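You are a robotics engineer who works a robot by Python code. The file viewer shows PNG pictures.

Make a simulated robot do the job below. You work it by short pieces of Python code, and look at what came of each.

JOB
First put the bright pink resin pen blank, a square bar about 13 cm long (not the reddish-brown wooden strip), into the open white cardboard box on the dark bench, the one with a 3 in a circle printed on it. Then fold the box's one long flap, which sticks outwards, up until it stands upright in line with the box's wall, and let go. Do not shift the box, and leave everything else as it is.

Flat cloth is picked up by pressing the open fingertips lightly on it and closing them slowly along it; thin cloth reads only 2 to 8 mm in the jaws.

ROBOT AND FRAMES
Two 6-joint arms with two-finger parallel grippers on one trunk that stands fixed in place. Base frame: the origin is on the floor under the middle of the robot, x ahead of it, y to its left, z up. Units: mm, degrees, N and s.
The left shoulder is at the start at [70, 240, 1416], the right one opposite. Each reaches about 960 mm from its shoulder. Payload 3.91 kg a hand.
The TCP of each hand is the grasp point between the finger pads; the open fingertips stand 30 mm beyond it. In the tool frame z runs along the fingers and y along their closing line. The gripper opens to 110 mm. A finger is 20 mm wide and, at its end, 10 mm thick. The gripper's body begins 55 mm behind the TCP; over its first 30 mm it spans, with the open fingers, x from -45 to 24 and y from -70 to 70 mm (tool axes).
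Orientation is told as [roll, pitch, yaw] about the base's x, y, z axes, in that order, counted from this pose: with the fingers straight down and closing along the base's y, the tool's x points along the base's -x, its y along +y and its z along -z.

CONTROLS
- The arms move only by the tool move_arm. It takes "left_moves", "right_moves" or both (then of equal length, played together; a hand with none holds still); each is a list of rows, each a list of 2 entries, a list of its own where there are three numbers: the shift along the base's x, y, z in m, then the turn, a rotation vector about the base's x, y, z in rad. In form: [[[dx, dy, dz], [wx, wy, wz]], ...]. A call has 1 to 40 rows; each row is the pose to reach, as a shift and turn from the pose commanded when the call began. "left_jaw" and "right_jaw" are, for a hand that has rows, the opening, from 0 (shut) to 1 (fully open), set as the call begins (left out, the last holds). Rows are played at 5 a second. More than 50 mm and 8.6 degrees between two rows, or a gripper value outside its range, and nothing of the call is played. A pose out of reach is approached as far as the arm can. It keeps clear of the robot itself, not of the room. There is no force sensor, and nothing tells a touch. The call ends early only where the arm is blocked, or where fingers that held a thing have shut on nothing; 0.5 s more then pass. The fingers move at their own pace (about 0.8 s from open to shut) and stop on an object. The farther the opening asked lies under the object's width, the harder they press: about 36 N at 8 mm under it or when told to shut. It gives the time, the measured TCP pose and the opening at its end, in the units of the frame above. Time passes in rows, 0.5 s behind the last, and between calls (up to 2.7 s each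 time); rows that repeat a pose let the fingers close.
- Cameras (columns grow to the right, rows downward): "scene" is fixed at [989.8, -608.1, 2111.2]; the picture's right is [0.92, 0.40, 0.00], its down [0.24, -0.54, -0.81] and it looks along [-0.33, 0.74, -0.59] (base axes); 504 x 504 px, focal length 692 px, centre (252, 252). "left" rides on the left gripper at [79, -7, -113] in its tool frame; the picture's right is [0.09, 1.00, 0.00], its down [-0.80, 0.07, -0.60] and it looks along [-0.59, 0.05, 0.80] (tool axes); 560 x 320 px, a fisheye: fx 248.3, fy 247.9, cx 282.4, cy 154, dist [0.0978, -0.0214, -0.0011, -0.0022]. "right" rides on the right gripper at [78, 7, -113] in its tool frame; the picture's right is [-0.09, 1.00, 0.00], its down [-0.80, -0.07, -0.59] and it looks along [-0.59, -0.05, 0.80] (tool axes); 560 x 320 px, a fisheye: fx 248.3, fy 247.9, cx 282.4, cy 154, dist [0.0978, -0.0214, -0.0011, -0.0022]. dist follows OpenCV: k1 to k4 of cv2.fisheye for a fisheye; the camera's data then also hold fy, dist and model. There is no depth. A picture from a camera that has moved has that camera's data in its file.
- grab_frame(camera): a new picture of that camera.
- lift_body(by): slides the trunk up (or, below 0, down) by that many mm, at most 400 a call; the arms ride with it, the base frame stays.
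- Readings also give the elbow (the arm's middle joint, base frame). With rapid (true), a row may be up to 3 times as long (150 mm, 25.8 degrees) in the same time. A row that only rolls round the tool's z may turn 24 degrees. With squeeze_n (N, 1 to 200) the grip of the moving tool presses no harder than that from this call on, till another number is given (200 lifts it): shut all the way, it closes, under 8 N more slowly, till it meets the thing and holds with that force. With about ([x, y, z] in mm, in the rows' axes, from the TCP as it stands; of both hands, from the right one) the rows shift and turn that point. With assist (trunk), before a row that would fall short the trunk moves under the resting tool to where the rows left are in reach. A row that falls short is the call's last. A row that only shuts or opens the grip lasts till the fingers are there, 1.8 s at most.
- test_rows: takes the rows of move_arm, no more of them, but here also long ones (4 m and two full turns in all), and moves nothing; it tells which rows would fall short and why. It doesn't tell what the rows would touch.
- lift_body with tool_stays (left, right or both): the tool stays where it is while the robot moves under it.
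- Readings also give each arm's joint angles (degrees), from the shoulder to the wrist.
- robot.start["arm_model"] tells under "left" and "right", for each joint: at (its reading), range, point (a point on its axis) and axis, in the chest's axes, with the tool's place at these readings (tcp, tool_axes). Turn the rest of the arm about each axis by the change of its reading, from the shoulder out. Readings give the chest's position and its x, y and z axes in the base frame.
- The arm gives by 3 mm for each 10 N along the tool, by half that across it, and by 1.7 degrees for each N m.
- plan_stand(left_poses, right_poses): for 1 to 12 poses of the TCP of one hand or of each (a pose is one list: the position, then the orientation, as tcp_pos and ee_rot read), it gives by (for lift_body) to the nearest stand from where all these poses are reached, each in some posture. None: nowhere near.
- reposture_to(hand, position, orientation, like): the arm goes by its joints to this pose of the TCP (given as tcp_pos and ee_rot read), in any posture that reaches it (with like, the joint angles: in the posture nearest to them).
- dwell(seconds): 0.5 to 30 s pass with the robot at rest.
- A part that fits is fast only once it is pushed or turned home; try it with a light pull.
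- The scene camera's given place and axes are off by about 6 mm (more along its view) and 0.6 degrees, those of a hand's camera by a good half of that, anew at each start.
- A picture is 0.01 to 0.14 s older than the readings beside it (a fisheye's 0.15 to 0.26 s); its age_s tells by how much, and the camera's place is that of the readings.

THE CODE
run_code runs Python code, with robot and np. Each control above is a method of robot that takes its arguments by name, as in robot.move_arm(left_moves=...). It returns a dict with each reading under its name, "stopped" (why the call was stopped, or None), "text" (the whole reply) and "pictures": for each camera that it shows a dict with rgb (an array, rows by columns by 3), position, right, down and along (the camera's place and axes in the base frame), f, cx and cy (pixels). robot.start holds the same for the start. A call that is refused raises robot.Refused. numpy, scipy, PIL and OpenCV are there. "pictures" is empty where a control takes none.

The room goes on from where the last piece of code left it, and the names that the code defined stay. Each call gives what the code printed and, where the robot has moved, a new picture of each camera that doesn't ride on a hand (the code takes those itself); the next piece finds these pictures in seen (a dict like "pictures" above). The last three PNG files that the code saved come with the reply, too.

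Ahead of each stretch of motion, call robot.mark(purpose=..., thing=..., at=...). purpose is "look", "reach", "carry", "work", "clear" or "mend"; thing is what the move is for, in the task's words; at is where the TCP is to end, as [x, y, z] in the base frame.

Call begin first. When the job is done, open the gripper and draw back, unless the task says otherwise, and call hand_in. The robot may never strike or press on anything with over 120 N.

Request:
begin()

```text
The code runs in /workdir/runs/start0.
time_s: 0.0
left_tcp_pos: [419.9, 564.4, 1432.9]
left_ee_rot: [-0.1, 0.2, 0.0]
left_opening: 110.2
left_joint angles: [10.0, 114.5, 0.0, 102.0, 115.9, -94.8, 10.9]
left_elbow: [61.6, 613.4, 1588.8]
right_tcp_pos: [725.3, -238.4, 1101.1]
right_ee_rot: [-0.2, 0.0, 0.0]
right_opening: 109.7
right_joint angles: [48.0, 0.1, 0.0, 67.7, 0.1, -115.5, 0.0]
right_elbow: [387.9, -238.2, 1156.2]
trunk travel left (down, up): [-911.0, 29.0]
chest position: [4.0, 2.2, 1414.8]
chest axes: [[1.0, 0.0, -0.0029], [0.0, 1.0, -0.0015], [0.0029, 0.0015, 1.0]]
at 0 s; pictures: scene
```

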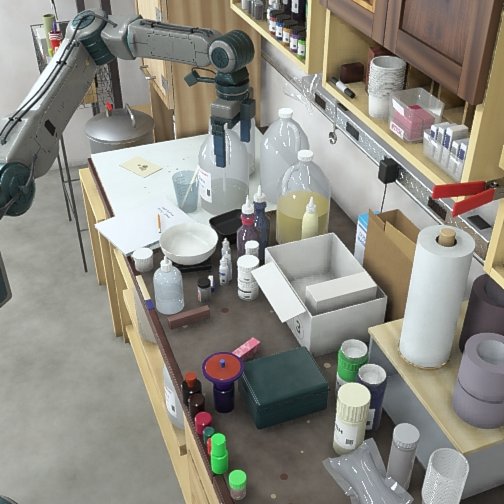

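```python
from PIL import Image
import cv2, json
print(robot.start.keys())
print({k:v for k,v in robot.start.items() if k not in('pictures',)})
P={}
for c in ['scene','left','right']:
    r=robot.grab_frame(camera=c)
    p=r['pictures'][c];P[c]=p
    print(c,{k:v for k,v in p.items() if k!='rgb'})
    im=Image.fromarray(p['rgb']); im.resize((im.width*(3 if c=='scene' else 2),im.height*(3 if c=='scene' else 2)),Image.LANCZOS).save(c+'.png')
```

```text
dict_keys(['stopped', 'text', 'time_s', 'left_tcp_pos', 'left_ee_rot', 'left_opening', 'left_joint angles', 'left_elbow', 'right_tcp_pos', 'right_ee_rot', 'right_opening', 'right_joint angles', 'right_elbow', 'trunk travel left (down, up)', 'chest position', 'chest axes', 'pictures', 'arm_model'])
{'stopped': None, 'text': 'time_s: 0.0\nleft_tcp_pos: [419.9, 564.4, 1432.9]\nleft_ee_rot: [-0.1, 0.2, 0.0]\nleft_opening: 110.2\nleft_joint angles: [10.0, 114.5, 0.0, 102.0, 115.9, -94.8, 10.9]\nleft_elbow: [61.6, 613.4, 1588.8]\nright_tcp_pos: [725.3, -238.4, 1101.1]\nright_ee_rot: [-0.2, 0.0, 0.0]\nright_opening: 109.7\nright_joint angles: [48.0, 0.1, 0.0, 67.7, 0.1, -115.5, 0.0]\nright_elbow: [387.9, -238.2, 1156.2]\ntrunk travel left (down, up): [-911.0, 29.0]\nchest position: [4.0, 2.2, 1414.8]\nchest axes: [[1.0, 0.0, -0.0029], [0.0, 1.0, -0.0015], [0.0029, 0.0015, 1.0]]', 'time_s': 0.0, 'left_tcp_pos': [419.9, 564.4, 1432.9], 'left_ee_rot': [-0.1, 0.2, 0.0], 'left_opening': 110.2, 'left_joint angles': [10.0, 114.5, 0.0, 102.0, 115.9, -94.8, 10.9], 'left_elbow': [61.6, 613.4, 1588.8], 'right_tcp_pos': [725.3, -238.4, 1101.1], 'right_ee_rot': [-0.2, 0.0, 0.0], 'right_opening': 109.7, 'right_joint angles': [48.0, 0.1, 0.0, 67.7, 0.1, -115.5, 0.0], 'right_elbow': [387.9, -238.2, 1156.2], 'trunk travel left (down, up)': [-911.0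, 29.0], 'chest position': [4.0, 2.2, 1414.8], 'chest axes': [[1.0, 0.0, -0.0029], [0.0, 1.0, -0.0015], [0.0029, 0.0015, 1.0]], 'arm_model': {'left': {'at': [10.01, 114.52, 0.0, 101.98, 115.88, -94.78, 10.9], 'range': [[-66.0, 170.0], [-23.0, 147.0], [0.0, 0.0], [2.0, 144.0], [-164.0, 164.0], [-115.0, 115.0], [-172.0, 172.0]], 'point': [[65.9, 163.7, 1.1], [65.9, 237.9, 1.2], [56.9, 349.7, 51.7], [55.5, 610.6, 172.8], [170.9, 606.6, 191.7], [410.3, 560.4, 213.2], [410.6, 560.5, 158.2]], 'axis': [[0.0, -1.0, -0.0015], [0.9843, -0.0003, 0.1767], [0.0, 0.0, 0.0], [0.1607, 0.4164, -0.8949], [-0.978, 0.189, -0.0877], [-0.1895, -0.9819, -0.0031], [-0.0048, -0.0023, 1.0]], 'slides': [False, False, False, False, False, False, False], 'tcp': [411.2, 560.8, 23.2], 'tool_axes': [[-1.0, 0.0004, -0.0048], [0.0004, 1.0, 0.0023], [0.0048, 0.0023, -1.0]]}, 'right': {'at': [48.03, 0.07, 0.0, 67.69, 0.07, -115.52, -0.02], 'range': [[-66.0, 170.0], [-23.0, 147.0], [0.0, 0.0], [2.0, 144.0], [-164.0, 164.0], [-115.0, 115.0], [-172.0, 172.0]], 'point': [[65.9, -167.9, 0.6], [65.9, -242.1, 0.5], [157.6, -242.1, -81.5], [384.9, -242.2, -257.9], [497.2, -242.3, -225.6], [717.5, -242.6, -118.8], [717.8, -242.5, -173.8]], 'axis': [[0.0, -1.0, -0.0015], [-0.6667, 0.0011, -0.7454], [0.0, 0.0, 0.0], [-0.0009, -1.0, -0.0007], [0.8997, -0.0011, 0.4365], [-0.0003, -1.0, -0.0019], [0.0063, 0.0019, -1.0]], 'slides': [False, False, False, False, False, False, False], 'tcp': [718.7, -242.3, -308.8], 'tool_axes': [[-1.0, 0.0, -0.0063], [0.0, 1.0, 0.0019], [0.0063, 0.0019, -1.0]]}}}
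scene {'position': array([ 989.8, -608.1, 2111.2]), 'right': array([0.9152, 0.4029, 0.    ]), 'down': array([ 0.2375, -0.5394, -0.8079]), 'along': array([-0.3255,  0.7394, -0.5894]), 'f': 692.4, 'cx': 252.0, 'cy': 252.0, 'age_s': 0.045}
left {'position': array([ 341.9,  559.7, 1546.7]), 'right': array([-8.620e-02,  9.963e-01,  6.000e-04]), 'down': array([0.8018, 0.0689, 0.5937]), 'along': array([ 0.5915,  0.0516, -0.8047]), 'f': 248.3, 'cx': 282.4, 'cy': 154.0, 'fy': 247.9, 'dist': array([ 0.0978, -0.0214, -0.0011, -0.0022]), 'model': 'fisheye', 'age_s': 0.199}
right {'position': array([ 645.5, -233. , 1214.8]), 'right': array([ 0.0895,  0.996 , -0.0016]), 'down': array([ 0.8011, -0.0711,  0.5943]), 'along': array([ 0.5918, -0.0544, -0.8042]), 'f': 248.3, 'cx': 282.4, 'cy': 154.0, 'fy': 247.9, 'dist': array([ 0.0978, -0.0214, -0.0011, -0.0022]), 'model': 'fisheye', 'age_s': 0.227}
at 0 s; pictures: scene.png, left.png, right.png
```

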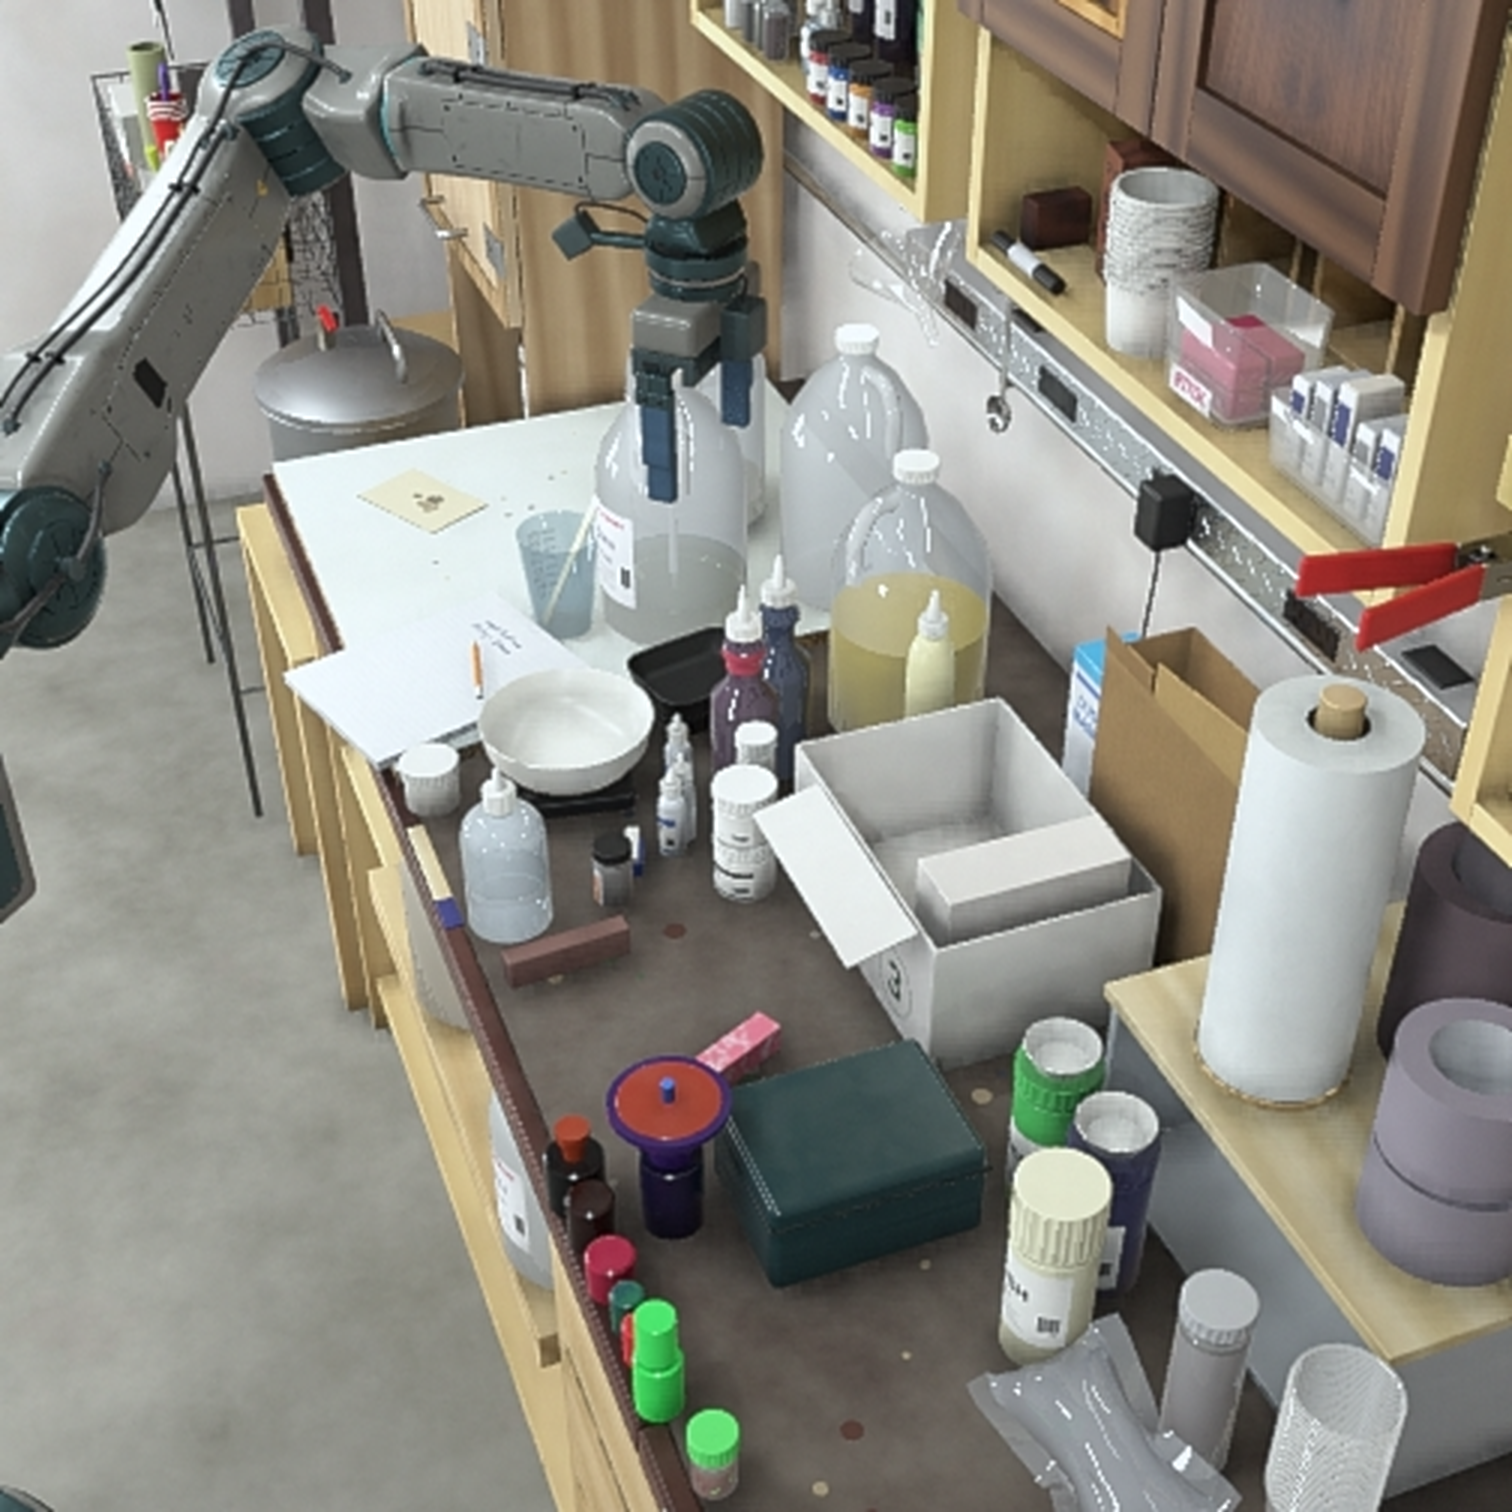

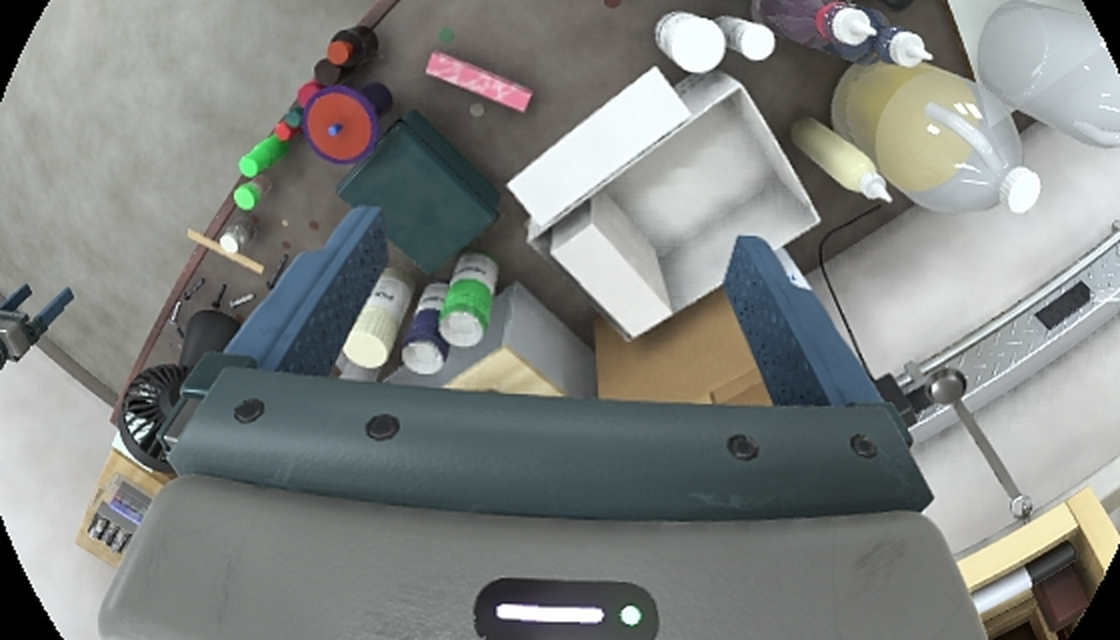

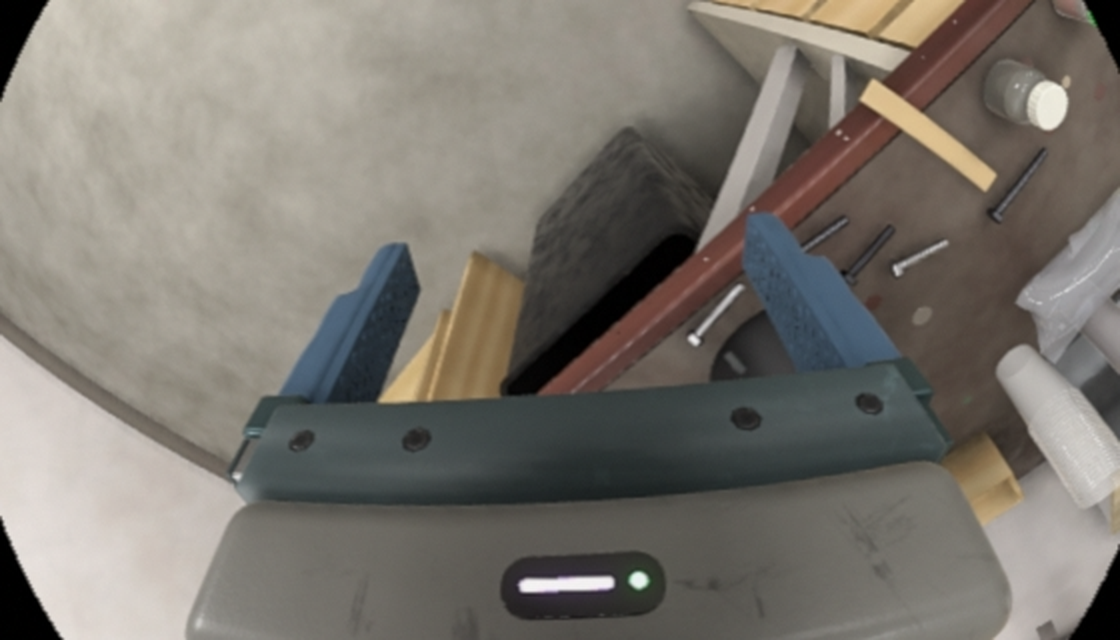

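```python
from PIL import ImageDraw
from scipy.spatial.transform import Rotation as Rot
def ray(p,u,v):
    if p.get('model')=='fisheye':
        K=np.array([[p['f'],0,p['cx']],[0,p['fy'],p['cy']],[0,0,1.]])
        xd=(u-p['cx'])/p['f']; yd=(v-p['cy'])/p['fy']
        td=np.hypot(xd,yd); k=p['dist']; t=td
        for _ in range(30):
            g=t*(1+k[0]*t**2+k[1]*t**4+k[2]*t**6+k[3]*t**8)-td
            dg=1+3*k[0]*t**2+5*k[1]*t**4+7*k[2]*t**6+9*k[3]*t**8
            t-=g/dg
        d=np.array([np.sin(t)*xd/max(td,1e-9),np.sin(t)*yd/max(td,1e-9),np.cos(t)])
    else:
        d=np.array([(u-p['cx'])/p['f'],(v-p['cy'])/p['f'],1])
    w=d[0]*np.array(p['right'])+d[1]*np.array(p['down'])+d[2]*np.array(p['along'])
    return np.array(p['position'],float),w/np.linalg.norm(w)
def proj(p,X):
    d=np.array(X,float)-p['position']
    x,y,z=d@p['right'],d@p['down'],d@p['along']
    if p.get('model')=='fisheye':
        r=np.hypot(x,y);t=np.arctan2(r,z);k=p['dist']
        td=t*(1+k[0]*t**2+k[1]*t**4+k[2]*t**6+k[3]*t**8)
        return np.array([p['cx']+p['f']*td*x/r,p['cy']+p['fy']*td*y/r])
    return np.array([p['cx']+p['f']*x/z,p['cy']+p['f']*y/z])
def tri(*obs):
    A=np.zeros((3,3));b=np.zeros(3);R=[]
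    for p,u,v in obs:
        o,d=ray(p,u,v);M=np.eye(3)-np.outer(d,d);A+=M;b+=M@o;R.append((o,M))
    X=np.linalg.solve(A,b)
    return X.round(1),[round(float(np.linalg.norm(M@(X-o))),1) for o,M in R]
def atz(p,u,v,z):
    o,d=ray(p,u,v);return (o+d*(z-o[2])/d[2]).round(1)
def crop(p,x0,y0,x1,y1,s,name,pts=(),step=10,lines=()):
    im=Image.fromarray(p['rgb']).crop((x0,y0,x1,y1)).resize(((x1-x0)*s,(y1-y0)*s),Image.BICUBIC)
    d=ImageDraw.Draw(im)
    for x in range((x0//step+1)*step,x1,step):
        X=(x-x0+.5)*s; d.line([X,0,X,8],fill='yellow'); d.text((X-8,10),str(x),fill='yellow')
    for y in range((y0//step+1)*step,y1,step):
        Y=(y-y0+.5)*s; d.line([0,Y,8,Y],fill='yellow'); d.text((10,Y-5),str(y),fill='yellow')
    for X in pts:
        u,v=proj(p,X);U=(u-x0+.5)*s;V=(v-y0+.5)*s;d.ellipse([U-3,V-3,U+3,V+3],outline='red')
    for A,B in lines:
        q=[proj(p,np.array(A)*(1-t)+np.array(B)*t) for t in np.linspace(0,1,12)]
        d.line([((u-x0+.5)*s,(v-y0+.5)*s) for u,v in q],fill='cyan')
    im.save(name)
def avg(c,n=8):
    L=[robot.grab_frame(camera=c)['pictures'][c] for _ in range(n)]
    p=dict(L[-1]);p['rgb']=np.mean([l['rgb'] for l in L],0).round().astype(np.uint8);return p
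S0=avg('scene');L0=avg('left')
crop(S0,200,220,400,440,6,'a.png')
crop(L0,140,0,420,190,5,'b.png')
```

```text
at 0 s; pictures: a.png, b.png
```

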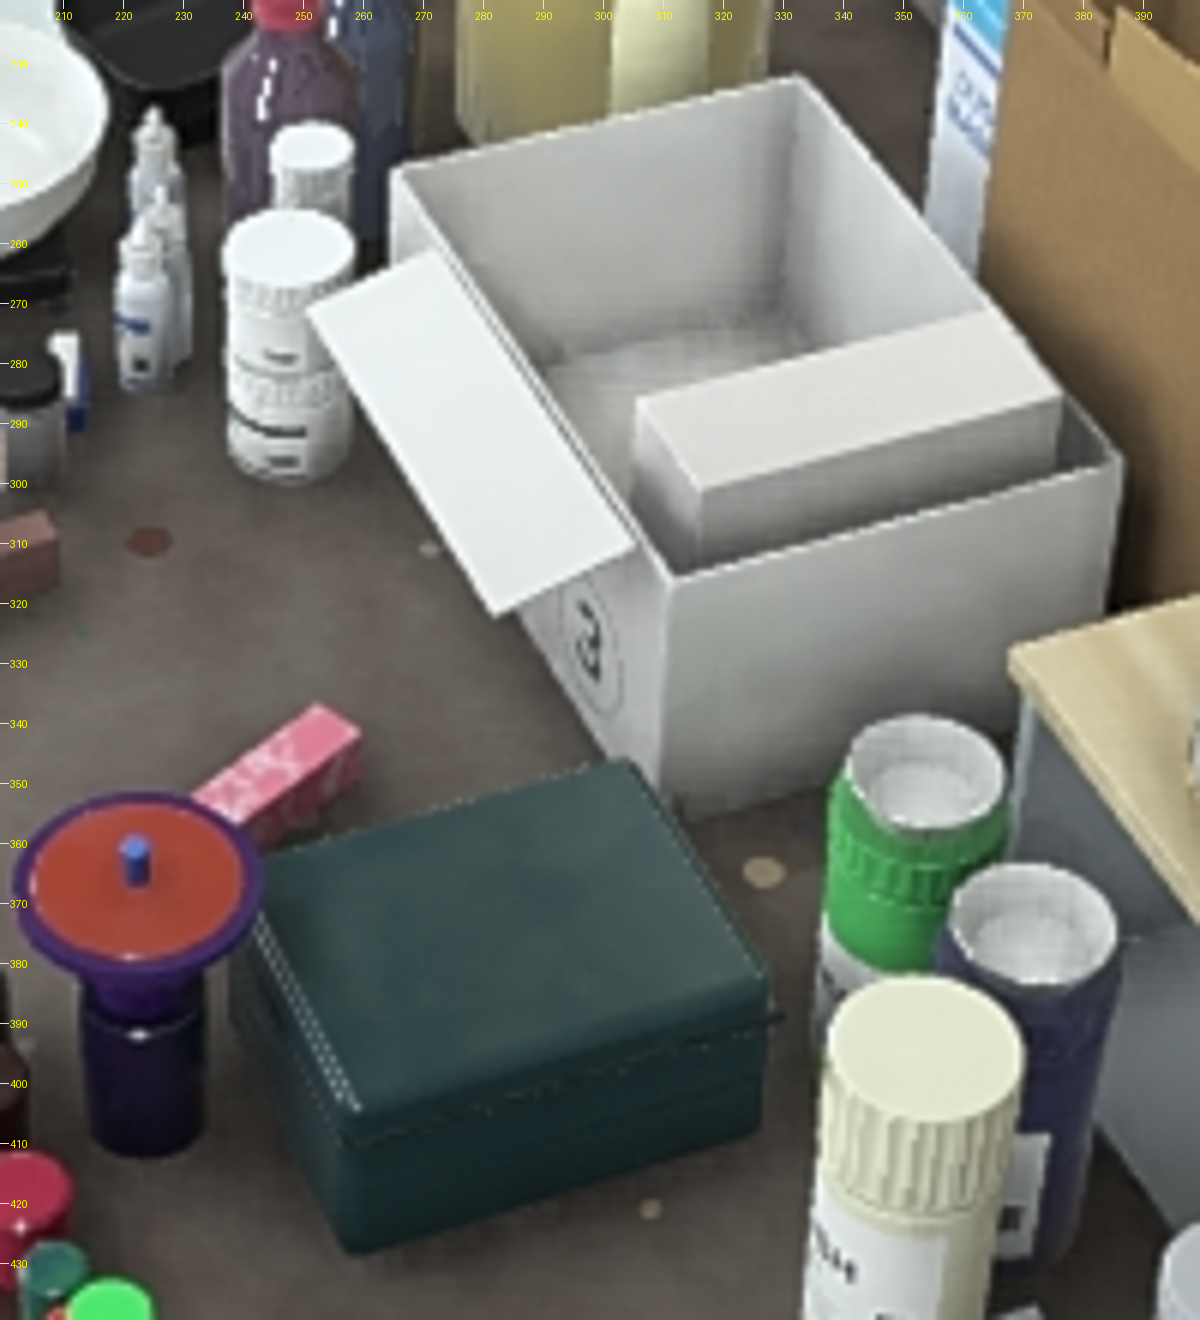

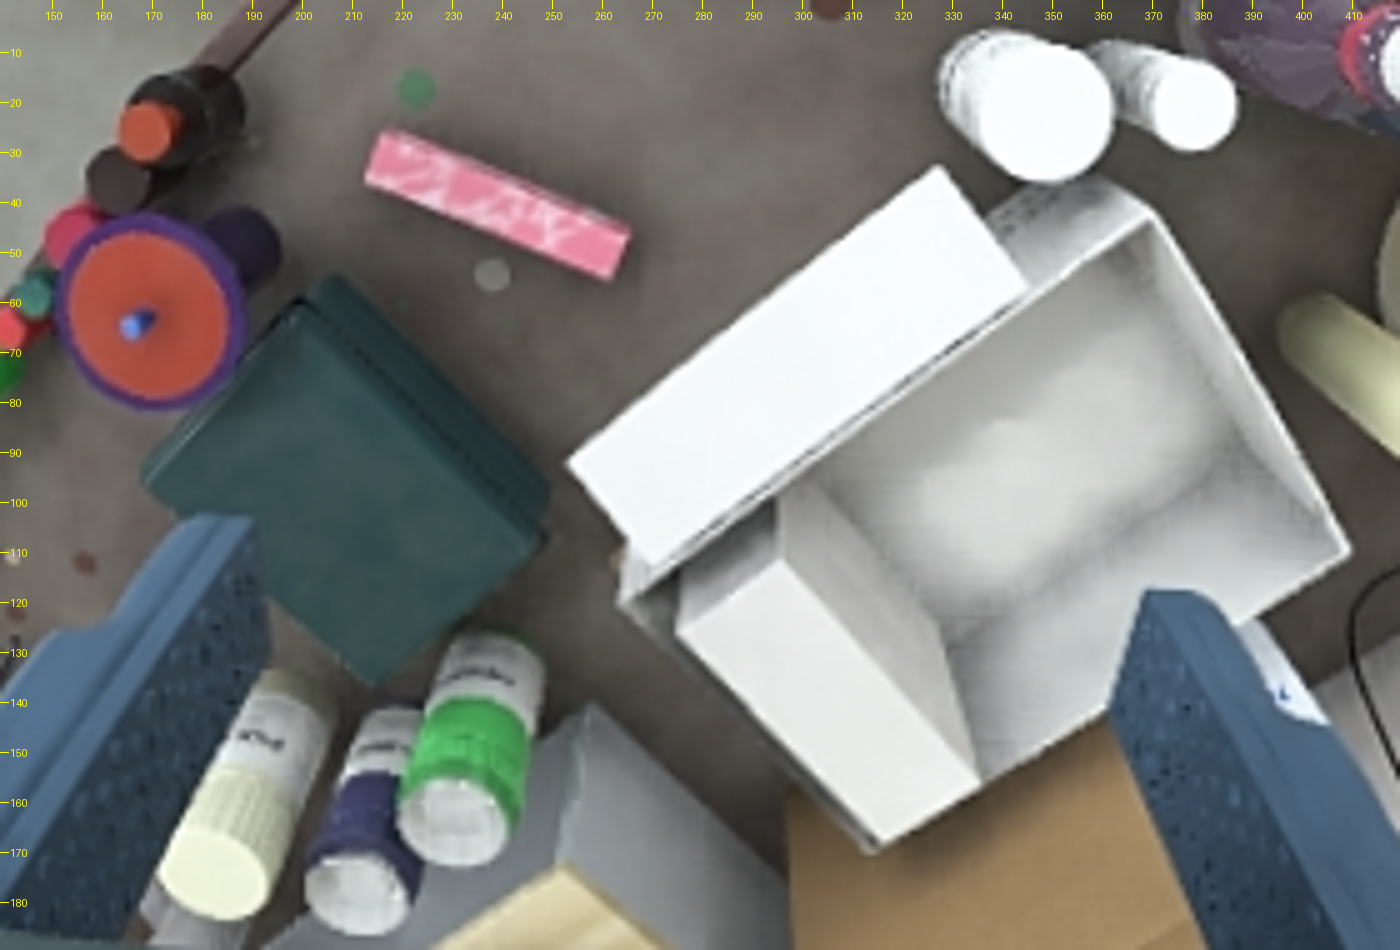

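```python
def s_(X,Y): return (S0,200+X/6-.5,220+Y/6-.5)
def l_(X,Y): return (L0,140+X/5-.5,0+Y/5-.5)
pairs={'boxFL(far front)':((393,168),(1153,213)),'boxFB':((800,75),(1352,550)),'boxNB':((1123,457),(873,853)),'boxNF':((672,580),(618,600)),
'flap far tip':((306,311),(940,165)),'flap near tip':((495,617),(567,462)),'flap far root':((436,250),(1027,288)),'flap near root':((636,545),(648,568)),
'inner NF':((702,490),(677,631)),'inner FF':((636,399),(782,556)),'inner FB':((988,311),(980,785)),'inner NB':((1060,392),(882,843)),
'blank end a':((320,703),(629,235)),'blank end b':((361,733),(610,281)),
'green far back':((630,757),(545,540)),'green near back':((768,975),(375,685)),'green near front':((355,1112),(143,475)),
'red spot':((149,542),(830,3)),'funnel pin':((135,846),(133,326)),'white jar':((289,247),(1045,115)),'white jar2':((312,145),(1195,105)),
'cream can':((925,1045),(213,877)),'green can':((925,770),(455,822))}
T={}
for k,(a,b) in pairs.items():
    X,e=tri(s_(*a),l_(*b));T[k]=X;print(k,X,e)
```

```text
boxFL(far front) [ 422.8  746.2 1051.1] [7.9, 7.9]
boxFB [ 561.8  891.1 1043.9] [9.1, 9.1]
boxNB [ 765.5  686.3 1044.6] [8.4, 8.4]
boxNF [ 624.   544.3 1046.1] [8.7, 8.7]
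flap far tip [ 419.1  660.5 1033. ] [7.7, 7.7]
flap near tip [ 563.3  516.7 1029.5] [7.2, 7.2]
flap far root [ 461.5  701.5 1048.6] [8.0, 8.0]
flap near root [ 605.1  556.8 1047.7] [8.2, 8.2]
inner NF [ 625.   572.3 1069.4] [8.9, 8.9]
inner FF [ 582.9  614.1 1070.4] [8.3, 8.3]
inner FB [ 696.5  725.6 1069.7] [7.6, 7.6]
inner NB [ 737.4  683.7 1070.5] [8.6, 8.6]
blank end a [480.6 534.6 938.9] [7.9, 7.9]
blank end b [503.4 526.2 938.1] [7.0, 7.0]
green far back [624.2 503.9 988.8] [8.7, 8.7]
green near back [712.1 412.8 995. ] [7.3, 7.3]
green near front [597.7 298.  990.6] [8.0, 8.0]
red spot [363.7 618.3 919.9] [6.6, 6.6]
funnel pin [ 499.5  331.4 1052.3] [6.2, 6.2]
white jar [ 393.6  699.6 1032.3] [7.9, 7.9]
white jar2 [ 378.8  756.4 1044.5] [8.6, 8.6]
cream can [ 789.4  333.8 1071.8] [6.4, 6.4]
green can [ 748.5  466.7 1062.2] [7.8, 7.8]
at 0 s; pictures: none, as the robot has not moved
```

```python
c=[atz(*l_(*q),939) for q in [(382,130),(364,181),(610,281),(629,235)]]
print(c,np.mean(c,0)); d=(c[2]+c[3]-c[0]-c[1])/2;print(np.linalg.norm(d),np.degrees(np.arctan2(d[1],d[0])))
def s3(X,Y):return (S0,X/3-.5,Y/3-.5)
def l2(X,Y):return (L0,X/2-.5,Y/2-.5)
print('squeeze bottle base',atz(*s3(510,915),917),'strip',atz(*s3(505,960),937),atz(*s3(627,925),937),'red cap',tri(s3(572,1130),l2(338,52)))
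print('spoon',tri(s3(998,412),l2(945,385)),'shelf corner',tri(s3(925,222),l2(1090,488)),'jug',tri(s3(917,460),l2(1023,190)))
print('edge',atz(*s3(450,915),925),atz(*s3(650,1430),925))
AM=robot.start['arm_model']['left'];CP=np.array(robot.start['chest position']);CA=np.array(robot.start['chest axes']).T
def fk(q,cp=None):
    cp=CP if cp is None else cp
    R=np.eye(3);t=np.zeros(3);pts=[]
    for i in range(7):
        a=np.array(AM['axis'][i]);p=np.array(AM['point'][i]);pts.append(cp+CA@(R@p+t))
        if np.linalg.norm(a)<.5: continue
        Ri=Rot.from_rotvec(a/np.linalg.norm(a)*np.radians(q[i]-AM['at'][i])).as_matrix()
        t=t+R@(p-Ri@p);R=R@Ri
    return cp+CA@(R@np.array(AM['tcp'])+t),CA@R@np.array(AM['tool_axes']).T,np.array(pts)
R0=np.diag([-1.,1,-1])
def Rt(rpy): return Rot.from_euler('xyz',rpy,degrees=True).as_matrix()@R0
from scipy.optimize import least_squares
def ik(p,R,q0):
    idx=[0,1,3,4,5,6]
    def f(x):
        q=np.zeros(7);q[idx]=x;P_,R_,_=fk(q);return np.r_[P_-p,300*Rot.from_matrix(R_@R.T).as_rotvec()]
    s=least_squares(f,np.array(q0)[idx]);q=np.zeros(7);q[idx]=s.x;return q,s.cost
print(fk(AM['at'])[:2])
q=AM['at']
for p,r in [([445,520,1270],[0,0,35]),([470,470,1100],[0,0,70]),([470,470,950],[0,0,70]),([470,470,1120],[0,0,70]),([570,750,1120],[0,0,60]),([570,750,953],[0,0,60]),([570,750,1120],[0,0,60]),([440,540,1100],[0,-40,45]),([470,567,1020],[0,-60,45]),([512,608,1110],[0,-60,45])]:
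    q,cst=ik(np.array(p,float),Rt(r),q);pts=fk(q)[2];print(p,r,q.round(),round(cst,2),'elbow',pts[3].round(),'wrist',pts[5].round())
crop(S0,175,20,275,180,8,'a.png',pts=[[419.9,564.4+s*55,1402.9] for s in(-1,1)]+[[419.9+a*10,564.4+s*65,1402.9] for s in(-1,1) for a in (-1,1)]+[L0['position']])
```

```text
[array([428.8, 411.3, 939. ]), array([453.5, 402.2, 939. ]), array([497.1, 522.6, 939. ]), array([473.7, 530.5, 939. ])] [463.275 466.65  939.   ]
127.71101166305118 69.7275039565351
squeeze bottle base [225.3 585.8 917. ] strip [263.  512.8 937. ] [337.1 594.9 937. ] red cap (array([426.7, 317.1, 988.6]), [6.1, 6.1])
spoon (array([ 550.7,  866.8, 1335.1]), [8.8, 8.8]) shelf corner (array([ 489.6,  849.2, 1482.5]), [17.7, 17.7]) jug (array([ 431. , 1013.4, 1194.2]), [10.2, 10.2])
edge [182.2 556.6 925. ] [577.2 150.1 925. ]
(array([ 415.26728,  563.0348 , 1435.96632]), array([[-1.00001392e+00,  4.06670000e-04,  1.90000000e-03],
       [ 3.92800000e-04,  1.00000345e+00,  8.00000000e-04],
       [-1.90060000e-03,  7.98840000e-04, -1.00001737e+00]]))
[445, 520, 1270] [0, 0, 35] [ -9. 110.   0. 111. 106. -74.  56.] 0.0 elbow [ 113.  624. 1554.] wrist [ 445.  520. 1460.]
[470, 470, 1100] [0, 0, 70] [-47. 132.   0. 110. 110. -33.  97.] 0.0 elbow [ 282.  546. 1588.] wrist [ 470.  470. 1290.]
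[470, 470, 950] [0, 0, 70] [-73. 143.   0.  98. 119. -12.  94.] 0.0 elbow [ 388.  488. 1491.] wrist [ 470.  470. 1140.]
[470, 470, 1120] [0, 0, 70] [-43. 130.   0. 111. 110. -36.  97.] 0.0 elbow [ 266.  552. 1596.] wrist [ 470.  470. 1310.]
[570, 750, 1120] [0, 0, 60] [-70. 130.   0.  47. 162. -57.  22.] 0.0 elbow [ 326.  552. 1488.] wrist [ 570.  750. 1310.]
[570, 750, 953] [0, 0, 60] [-105.  137.    0.   21.  192.  -58.   12.] 0.0 elbow [ 356.  518. 1316.] wrist [ 570.  750. 1143.]
[570, 750, 1120] [0, 0, 60] [-70. 130.   0.  47. 162. -57.  22.] 0.0 elbow [ 326.  552. 1488.] wrist [ 570.  750. 1310.]
[440, 540, 1100] [0, -40, 45] [-40. 104.   0. 125.  27. -62. 118.] 0.0 elbow [ 148.  638. 1477.] wrist [ 354.  454. 1246.]
[470, 567, 1020] [0, -60, 45] [-76. 134.   0. 112.   5. -73. 170.] 0.0 elbow [ 350.  536. 1465.] wrist [ 354.  451. 1115.]
[512, 608, 1110] [0, -60, 45] [-55. 120.   0. 113.   8. -63. 145.] 0.0 elbow [ 248.  596. 1517.] wrist [ 396.  492. 1205.]
at 0 s; pictures: a.png
```

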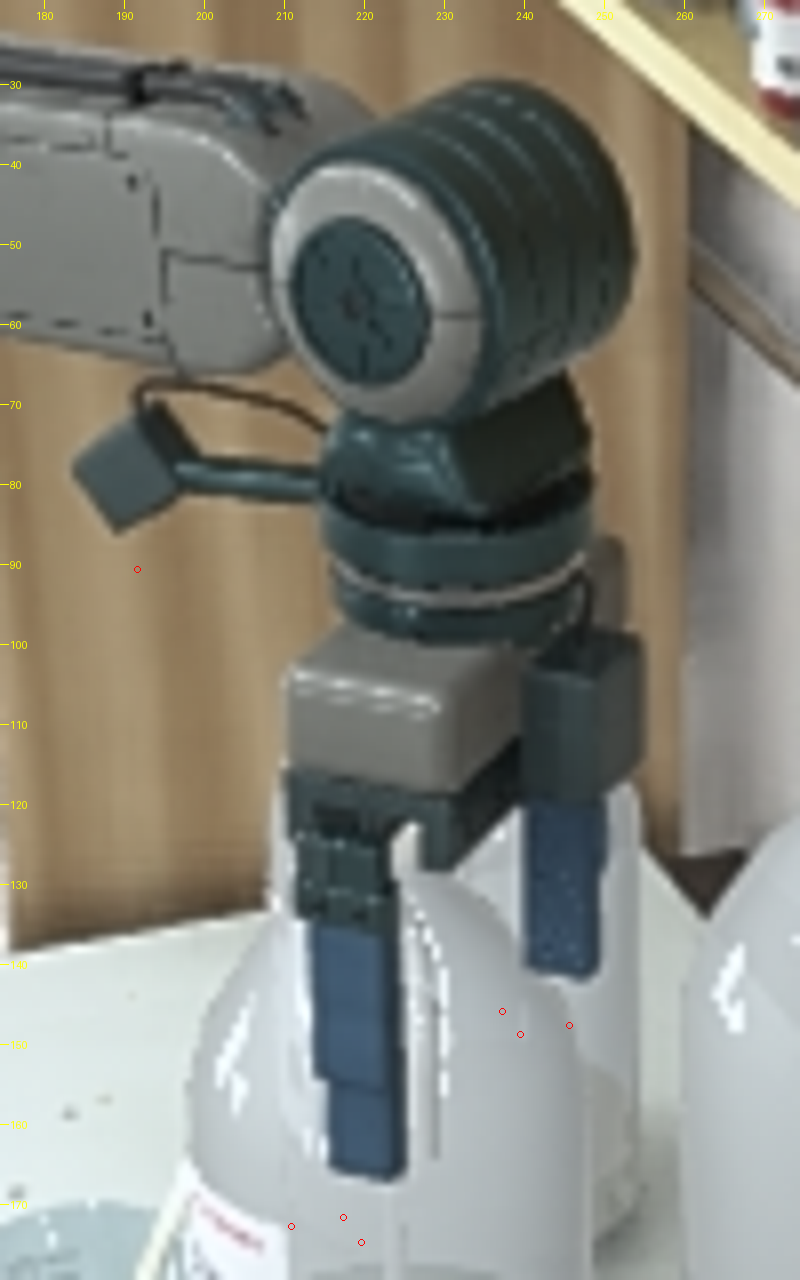

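```python
def adj(p,w,t=(0,0,0)):
    q=dict(p);M=np.array([p['right'],p['down'],p['along']]).T
    M2=M@Rot.from_rotvec(w).as_matrix();q['right'],q['down'],q['along']=M2.T;q['position']=np.array(p['position'])+M@np.array(t,float);return q
Rs=Rt([-0.1,0.2,0]);tcp=np.array([419.9,564.4,1432.9])
fobs=[(tcp+Rs@[0,-65,30],(175+360/8-.5,20+1177/8-.5)),(tcp+Rs@[0,55,30],(175+556/8-.5,20+975/8-.5))]
s=least_squares(lambda w:np.concatenate([proj(adj(S0,[w[0],w[1],0]),X)-uv for X,uv in fobs]),[0,0]);print(np.degrees(s.x),s.fun)
S1=adj(S0,[*s.x,0])
for k,(a,b) in pairs.items():
    X,e=tri((S1,)+s_(*a)[1:],l_(*b));T[k]=X;print(k,X,e)
for dz in(-200,-300):
  print(dz);q=AM['at']
  for p,r in [([465,470,1080],[0,0,70]),([465,470,930],[0,0,70]),([465,470,1100],[0,0,70]),([565,750,1100],[0,0,60]),([565,750,935],[0,0,60]),([565,750,1100],[0,0,60]),([440,540,1080],[0,-30,45]),([440,540,1010],[0,-60,45]),([470,567,1000],[0,-60,45]),([512,608,1090],[0,-60,45])]:
    q,cst=ik(np.array(p,float)-[0,0,dz],Rt(r),q);pts=fk(q)[2]+[0,0,dz];print(p,r,q.round(),round(cst,2),'elbow',pts[3].round(),'wrist',pts[5].round())
print([ (z,proj(P['right'],[725,-238,z]).round()) for z in (1000,900,800,750)])
```

```text
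[-0.59426407 -0.36156912] [ 0.08114988 -0.08699049 -0.08097474  0.08581012]
boxFL(far front) [ 418.8  747.9 1029.7] [1.1, 1.1]
boxFB [ 559.2  889.8 1029.2] [1.9, 1.9]
boxNB [ 764.5  682.  1033.6] [1.3, 1.3]
boxNF [ 623.8  539.2 1032.7] [0.5, 0.5]
flap far tip [ 415.4  659.9 1011.7] [0.2, 0.2]
flap near tip [ 562.7  511.3 1014.6] [0.4, 0.4]
flap far root [ 458.6  701.1 1029.3] [0.8, 0.8]
flap near root [ 604.7  552.  1033.8] [0.0, 0.0]
inner NF [ 624.6  567.6 1056.3] [0.5, 0.5]
inner FF [ 582.1  610.3 1056.1] [0.3, 0.3]
inner FB [ 695.2  721.7 1058. ] [2.3, 2.3]
inner NB [ 736.4  679.5 1059.5] [1.0, 1.0]
blank end a [478.5 529.9 919.7] [0.7, 0.7]
blank end b [501.8 521.2 919.7] [0.3, 0.3]
green far back [624.  498.3 974.5] [0.9, 0.9]
green near back [712.7 406.  983.1] [0.1, 0.1]
green near front [597.9 289.3 978. ] [2.0, 2.0]
red spot [358.4 617.  894.9] [0.3, 0.3]
funnel pin [ 498.9  322.5 1038.8] [0.8, 0.8]
white jar [ 388.9  700.8 1009.3] [0.2, 0.2]
white jar2 [ 373.3  760.1 1020.2] [0.0, 0.0]
cream can [ 790.2  326.7 1062.6] [0.7, 0.7]
green can [ 748.8  460.7 1051.7] [0.1, 0.1]
-200
[465, 470, 1080] [0, 0, 70] [-18. 127.   0. 113. 118. -60.  91.] 0.0 elbow [ 165.  568. 1444.] wrist [ 465.  470. 1270.]
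[465, 470, 930] [0, 0, 70] [-41. 129.   0. 112. 109. -39.  98.] 0.0 elbow [ 253.  559. 1397.] wrist [ 465.  470. 1120.]
[465, 470, 1100] [0, 0, 70] [-16. 128.   0. 112. 120. -62.  90.] 0.0 elbow [ 157.  564. 1452.] wrist [ 465.  470. 1290.]
[565, 750, 1100] [0, 0, 60] [-47. 129.   0.  50. 146. -73.  29.] 0.0 elbow [ 272.  559. 1377.] wrist [ 565.  750. 1290.]
[565, 750, 935] [0, 0, 60] [-66. 129.   0.  49. 159. -58.  24.] 0.0 elbow [ 316.  557. 1301.] wrist [ 565.  750. 1125.]
[565, 750, 1100] [0, 0, 60] [-47. 129.   0.  50. 146. -73.  29.] 0.0 elbow [ 272.  559. 1377.] wrist [ 565.  750. 1290.]
[440, 540, 1080] [0, -30, 45] [  6.  90.   0. 125.  64. -91.  79.] 233.92 elbow [  90.  650. 1217.] wrist [ 394.  459. 1247.]
[440, 540, 1010] [0, -60, 45] [-23.  90.   0. 135.  12. -85. 105.] 120.8 elbow [  88.  650. 1207.] wrist [ 336.  411. 1100.]
[470, 567, 1000] [0, -60, 45] [-23.  90.   0. 128.  13. -78. 103.] 37.47 elbow [  88.  650. 1208.] wrist [ 361.  444. 1092.]
[512, 608, 1090] [0, -60, 45] [ -5.  90.   0. 121.  27. -77.  87.] 82.59 elbow [  90.  650. 1213.] wrist [ 408.  484. 1184.]
-300
[465, 470, 1080] [0, 0, 70] [ -9. 133.   0. 109. 129. -69.  85.] 0.0 elbow [ 132.  541. 1387.] wrist [ 465.  470. 1270.]
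[465, 470, 930] [0, 0, 70] [-24. 126.   0. 114. 114. -54.  94.] 0.0 elbow [ 188.  572. 1327.] wrist [ 465.  470. 1120.]
[465, 470, 1100] [0, 0, 70] [ -7. 134.   0. 107. 131. -71.  83.] 0.0 elbow [ 126.  534. 1396.] wrist [ 465.  470. 1290.]
[565, 750, 1100] [0, 0, 60] [-42. 132.   0.  43. 147. -85.  27.] 0.0 elbow [ 269.  544. 1306.] wrist [ 565.  750. 1290.]
[565, 750, 935] [0, 0, 60] [-53. 128.   0.  52. 149. -67.  28.] 0.0 elbow [ 285.  562. 1252.] wrist [ 565.  750. 1125.]
[565, 750, 1100] [0, 0, 60] [-42. 132.   0.  43. 147. -85.  27.] 0.0 elbow [ 269.  544. 1306.] wrist [ 565.  750. 1290.]
[440, 540, 1080] [0, -30, 45] [  23.   90.    0.  123.   73. -102.   72.] 6.25 elbow [  88.  650. 1123.] wrist [ 376.  471. 1246.]
[440, 540, 1010] [0, -60, 45] [ -2.  90.   0. 137.  28. -94.  92.] 438.93 elbow [  90.  650. 1114.] wrist [ 349.  399. 1104.]
[470, 567, 1000] [0, -60, 45] [ -4.  90.   0. 130.  27. -87.  90.] 310.04 elbow [  90.  650. 1114.] wrist [ 376.  432. 1094.]
[512, 608, 1090] [0, -60, 45] [ 12.  90.   0. 120.  38. -84.  74.] 34.15 elbow [  89.  650. 1120.] wrist [ 404.  487. 1187.]
[(1000, array([285.,  84.])), (900, array([284.,  56.])), (800, array([284.,  41.])), (750, array([284.,  36.]))]
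at 0 s; pictures: none, as the robot has not moved
```

```python
c=[atz(*l_(*q),921) for q in [(382,130),(364,181),(610,281),(629,235)]]
print(c,np.mean(c,0)); d=(c[2]+c[3]-c[0]-c[1])/2;print(np.linalg.norm(d),np.degrees(np.arctan2(d[1],d[0])))
for dz in(-230,-270):
 for yaw,tilt in [(60,60),(70,60),(70,70),(80,65),(70,50)]:
  print(dz,yaw,tilt);q=[-45,130,0,47,146,-78,28]
  for p,r in [([500,620,1100],[0,-tilt/2,yaw]),([470,540,1050],[0,-tilt,yaw]),([485,560,990],[0,-tilt,yaw]),([480,555,1040],[0,-tilt,yaw]),([530,595,1085],[0,-tilt,yaw])]:
    q,cst=ik(np.array(p,float)-[0,0,dz],Rt(r),q);pts=fk(q)[2]+[0,0,dz];print('  ',p,r,q.round(),round(cst,2),'elbow',pts[3].round(),'wrist',pts[5].round())
```

```text
[array([431.4, 406.9, 921. ]), array([456.8, 397.5, 921. ]), array([501.6, 521.5, 921. ]), array([477.6, 529.6, 921. ])] [466.85  463.875 921.   ]
131.47422751246722 69.7525420806291
-230 60 60
   [500, 620, 1100] [0, -30.0, 60] [ -7. 113.   0. 107.  79. -72.  85.] 0.0 elbow [ 109.  618. 1341.] wrist [ 452.  538. 1265.]
   [470, 540, 1050] [0, -60, 60] [-26. 123.   0. 131.  39. -82. 133.] 0.0 elbow [ 185.  585. 1377.] wrist [ 388.  398. 1145.]
   [485, 560, 990] [0, -60, 60] [-38. 125.   0. 126.  33. -78. 141.] 0.0 elbow [ 230.  576. 1359.] wrist [ 403.  418. 1085.]
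   [480, 555, 1040] [0, -60, 60] [-27. 121.   0. 128.  37. -81. 131.] 0.0 elbow [ 185.  590. 1366.] wrist [ 398.  413. 1135.]
   [530, 595, 1085] [0, -60, 60] [-24. 125.   0. 118.  44. -72. 123.] 0.0 elbow [ 183.  576. 1392.] wrist [ 448.  453. 1180.]
-230 70 60
   [500, 620, 1100] [0, -30.0, 70] [-12. 119.   0. 106.  83. -71.  95.] 0.0 elbow [ 131.  599. 1375.] wrist [ 467.  531. 1265.]
   [470, 540, 1050] [0, -60, 70] [-31. 134.   0. 128.  51. -81. 144.] 0.0 elbow [ 235.  533. 1421.] wrist [ 414.  385. 1145.]
   [485, 560, 990] [0, -60, 70] [-42. 135.   0. 123.  46. -77. 150.] 0.0 elbow [ 278.  531. 1388.] wrist [ 429.  405. 1085.]
   [480, 555, 1040] [0, -60, 70] [-33. 133.   0. 125.  49. -80. 143.] 0.0 elbow [ 236.  542. 1409.] wrist [ 424.  400. 1135.]
   [530, 595, 1085] [0, -60, 70] [-29. 134.   0. 115.  54. -73. 131.] 0.0 elbow [ 225.  536. 1423.] wrist [ 474.  440. 1180.]
-230 70 70
   [500, 620, 1100] [0, -35.0, 70] [-12. 119.   0. 108.  77. -72. 100.] 0.0 elbow [ 132.  599. 1375.] wrist [ 463.  518. 1256.]
   [470, 540, 1050] [0, -70, 70] [-37. 138.   0. 129.  45. -88. 153.] 0.0 elbow [ 271.  512. 1417.] wrist [ 409.  372. 1115.]
   [485, 560, 990] [0, -70, 70] [-48. 139.   0. 123.  42. -85. 158.] 0.0 elbow [ 313.  509. 1378.] wrist [ 424.  392. 1055.]
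   [480, 555, 1040] [0, -70, 70] [-39. 137.   0. 126.  43. -87. 151.] 0.0 elbow [ 271.  522. 1405.] wrist [ 419.  387. 1105.]
   [530, 595, 1085] [0, -70, 70] [-34. 136.   0. 116.  46. -80. 139.] 0.0 elbow [ 249.  526. 1418.] wrist [ 469.  427. 1150.]
-230 80 65
   [500, 620, 1100] [0, -32.5, 80] [-17. 124.   0. 105.  85. -71. 106.] 0.0 elbow [ 155.  579. 1401.] wrist [ 482.  520. 1260.]
   [470, 540, 1050] [0, -65, 80] [-37. 144.   0. 125.  61. -83. 154.] 0.0 elbow [ 287.  480. 1438.] wrist [ 440.  370. 1130.]
   [485, 560, 990] [0, -65, 80] [-47. 144.   0. 119.  57. -80. 159.] 0.0 elbow [ 327.  482. 1395.] wrist [ 455.  390. 1070.]
   [480, 555, 1040] [0, -65, 80] [-39. 142.   0. 122.  59. -82. 153.] 0.0 elbow [ 289.  491. 1425.] wrist [ 450.  385. 1120.]
   [530, 595, 1085] [0, -65, 80] [-35. 141.   0. 111.  61. -77. 140.] 0.0 elbow [ 272.  496. 1435.] wrist [ 500.  425. 1165.]
-230 70 50
   [500, 620, 1100] [0, -25.0, 70] [-12. 119.   0. 103.  90. -70.  91.] 0.0 elbow [ 131.  598. 1376.] wrist [ 473.  545. 1272.]
   [470, 540, 1050] [0, -50, 70] [-25. 130.   0. 126.  59. -75. 135.] 0.0 elbow [ 201.  554. 1416.] wrist [ 420.  403. 1172.]
   [485, 560, 990] [0, -50, 70] [-36. 130.   0. 121.  52. -70. 140.] 0.0 elbow [ 243.  552. 1388.] wrist [ 435.  423. 1112.]
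   [480, 555, 1040] [0, -50, 70] [-27. 129.   0. 123.  57. -73. 133.] 0.0 elbow [ 204.  560. 1405.] wrist [ 430.  418. 1162.]
   [530, 595, 1085] [0, -50, 70] [-25. 132.   0. 112.  64. -67. 122.] 0.0 elbow [ 206.  545. 1424.] wrist [ 480.  458. 1207.]
-270 60 60
   [500, 620, 1100] [0, -30.0, 60] [ -4. 116.   0. 106.  84. -72.  82.] 0.0 elbow [ 104.  607. 1326.] wrist [ 452.  538. 1265.]
   [470, 540, 1050] [0, -60, 60] [-18. 122.   0. 132.  44. -83. 126.] 0.0 elbow [ 156.  588. 1345.] wrist [ 388.  398. 1145.]
   [485, 560, 990] [0, -60, 60] [-29. 122.   0. 127.  37. -79. 133.] 0.0 elbow [ 194.  588. 1325.] wrist [ 403.  418. 1085.]
   [480, 555, 1040] [0, -60, 60] [-19. 120.   0. 129.  42. -82. 124.] 0.0 elbow [ 157.  595. 1332.] wrist [ 398.  413. 1135.]
   [530, 595, 1085] [0, -60, 60] [-18. 125.   0. 118.  48. -72. 117.] 0.0 elbow [ 163.  575. 1364.] wrist [ 448.  453. 1180.]
-270 70 60
   [500, 620, 1100] [0, -30.0, 70] [ -9. 122.   0. 104.  88. -72.  92.] 0.0 elbow [ 123.  589. 1355.] wrist [ 467.  531. 1265.]
   [470, 540, 1050] [0, -60, 70] [-24. 134.   0. 129.  55. -81. 138.] 0.0 elbow [ 204.  536. 1397.] wrist [ 414.  385. 1145.]
   [485, 560, 990] [0, -60, 70] [-35. 133.   0. 124.  48. -79. 144.] 0.0 elbow [ 244.  541. 1364.] wrist [ 429.  405. 1085.]
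   [480, 555, 1040] [0, -60, 70] [-26. 132.   0. 126.  53. -81. 137.] 0.0 elbow [ 206.  546. 1383.] wrist [ 424.  400. 1135.]
   [530, 595, 1085] [0, -60, 70] [-24. 134.   0. 115.  58. -73. 126.] 0.0 elbow [ 203.  535. 1398.] wrist [ 474.  440. 1180.]
-270 70 70
   [500, 620, 1100] [0, -35.0, 70] [ -9. 122.   0. 107.  81. -73.  96.] 0.0 elbow [ 123.  589. 1354.] wrist [ 463.  518. 1256.]
   [470, 540, 1050] [0, -70, 70] [-30. 137.   0. 130.  48. -89. 146.] 0.0 elbow [ 237.  519. 1396.] wrist [ 409.  372. 1115.]
   [485, 560, 990] [0, -70, 70] [-41. 137.   0. 125.  43. -86. 152.] 0.0 elbow [ 279.  521. 1359.] wrist [ 424.  392. 1055.]
   [480, 555, 1040] [0, -70, 70] [-31. 135.   0. 127.  45. -88. 145.] 0.0 elbow [ 238.  530. 1383.] wrist [ 419.  387. 1105.]
   [530, 595, 1085] [0, -70, 70] [-28. 135.   0. 117.  48. -80. 134.] 0.0 elbow [ 224.  528. 1394.] wrist [ 469.  427. 1150.]
-270 80 65
   [500, 620, 1100] [0, -32.5, 80] [-13. 126.   0. 103.  89. -73. 103.] 0.0 elbow [ 145.  570. 1378.] wrist [ 482.  520. 1260.]
   [470, 540, 1050] [0, -65, 80] [-31. 143.   0. 125.  63. -84. 148.] 0.0 elbow [ 255.  484. 1418.] wrist [ 440.  370. 1130.]
   [485, 560, 990] [0, -65, 80] [-41. 142.   0. 120.  58. -81. 153.] 0.0 elbow [ 296.  491. 1378.] wrist [ 455.  390. 1070.]
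   [480, 555, 1040] [0, -65, 80] [-32. 141.   0. 123.  61. -83. 147.] 0.0 elbow [ 259.  496. 1405.] wrist [ 450.  385. 1120.]
   [530, 595, 1085] [0, -65, 80] [-30. 141.   0. 111.  64. -78. 135.] 0.0 elbow [ 247.  496. 1413.] wrist [ 500.  425. 1165.]
-270 70 50
   [500, 620, 1100] [0, -25.0, 70] [ -9. 122.   0. 101.  94. -72.  87.] 0.0 elbow [ 125.  588. 1356.] wrist [ 473.  545. 1272.]
   [470, 540, 1050] [0, -50, 70] [-19. 130.   0. 126.  63. -76. 129.] 0.0 elbow [ 175.  553. 1390.] wrist [ 420.  403. 1172.]
   [485, 560, 990] [0, -50, 70] [-29. 129.   0. 122.  56. -72. 134.] 0.0 elbow [ 212.  559. 1361.] wrist [ 435.  423. 1112.]
   [480, 555, 1040] [0, -50, 70] [-21. 129.   0. 123.  61. -75. 127.] 0.0 elbow [ 179.  560. 1378.] wrist [ 430.  418. 1162.]
   [530, 595, 1085] [0, -50, 70] [-21. 133.   0. 111.  68. -68. 117.] 0.0 elbow [ 186.  541. 1399.] wrist [ 480.  458. 1207.]
at 0 s; pictures: none, as the robot has not moved
```

```python
from scipy.spatial.transform import Slerp
from scipy.interpolate import PchipInterpolator
robot.mark(purpose='reach',thing='pink resin pen blank',at=[467,464,933])
r=robot.lift_body(by=-230);print(r['text'])
L1=avg('left',4);Sa=avg('scene',4)
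cur={'p':np.array(r['left_tcp_pos']),'R':Rt(r['left_ee_rot'])}
ra=r
def mkrows(way,vmax=38,wmax=7.0,ease=True):
    # smooth path through waypoints [(pos,R)], from the commanded pose
    ps=np.array([cur['p']]+[np.array(w[0],float) for w in way])
    ws=np.array([np.zeros(3)]+[Rot.from_matrix(w[1]@cur['R'].T).as_rotvec() for w in way])
    seg=np.maximum(np.linalg.norm(np.diff(ps,axis=0),axis=1)/vmax,np.degrees(np.linalg.norm(np.diff(ws,axis=0),axis=1))/wmax)
    t=np.r_[0,np.cumsum(seg)];f=PchipInterpolator(t,np.c_[ps,ws])
    n=int(np.ceil(t[-1]))+(1 if ease else 0)
    w=np.ones(n)
    if ease and n>2: w[0]=w[-1]=.5
    tt=np.cumsum(w)/w.sum()*t[-1]
    return [[list((x[:3]-cur['p'])/1000),list(x[3:])] for x in f(tt)]
def go(way,jaw=None,vmax=38,wmax=7.0,ease=True,**kw):
    rows=mkrows(way,vmax,wmax,ease)
    if jaw is not None: kw['left_jaw']=jaw
    r=robot.move_arm(left_moves=rows,**kw)
    cur['p']=np.array(way[-1][0],float);cur['R']=way[-1][1]
    print(len(rows),'rows',r['stopped'],{k:r[k] for k in('left_tcp_pos','left_ee_rot','left_opening','left_joint angles','chest position')})
    return r
if r['stopped'] is None:
    way=[([467,464,1060],Rt([0,0,70]))]
    print(robot.test_rows(left_moves=mkrows(way))['text'])
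Image.fromarray(L1['rgb']).resize((1680,960),Image.BICUBIC).save('b.png')
```

```text
time_s: 3.5
left_tcp_pos: [419.4, 565.0, 1203.6]
left_ee_rot: [-0.2, 0.2, 0.0]
left_opening: 110.2
left_joint angles: [9.9, 114.8, 0.0, 101.7, 116.2, -94.8, 10.6]
left_elbow: [59.8, 610.2, 1362.5]
right_tcp_pos: [724.7, -239.8, 872.4]
right_ee_rot: [-0.2, 0.0, 0.0]
right_opening: 109.7
right_joint angles: [48.2, 0.0, 0.0, 67.6, 0.0, -115.7, 0.0]
right_elbow: [388.9, -239.2, 924.4]
trunk travel left (down, up): [-681.0, 259.0]
chest position: [3.4, 2.8, 1184.3]
chest axes: [[1.0, 0.0, -0.0027], [0.0, 1.0, -0.0016], [0.0027, 0.0016, 1.0]]
every row is in reach
at 4 s; pictures: scene, b.png
```

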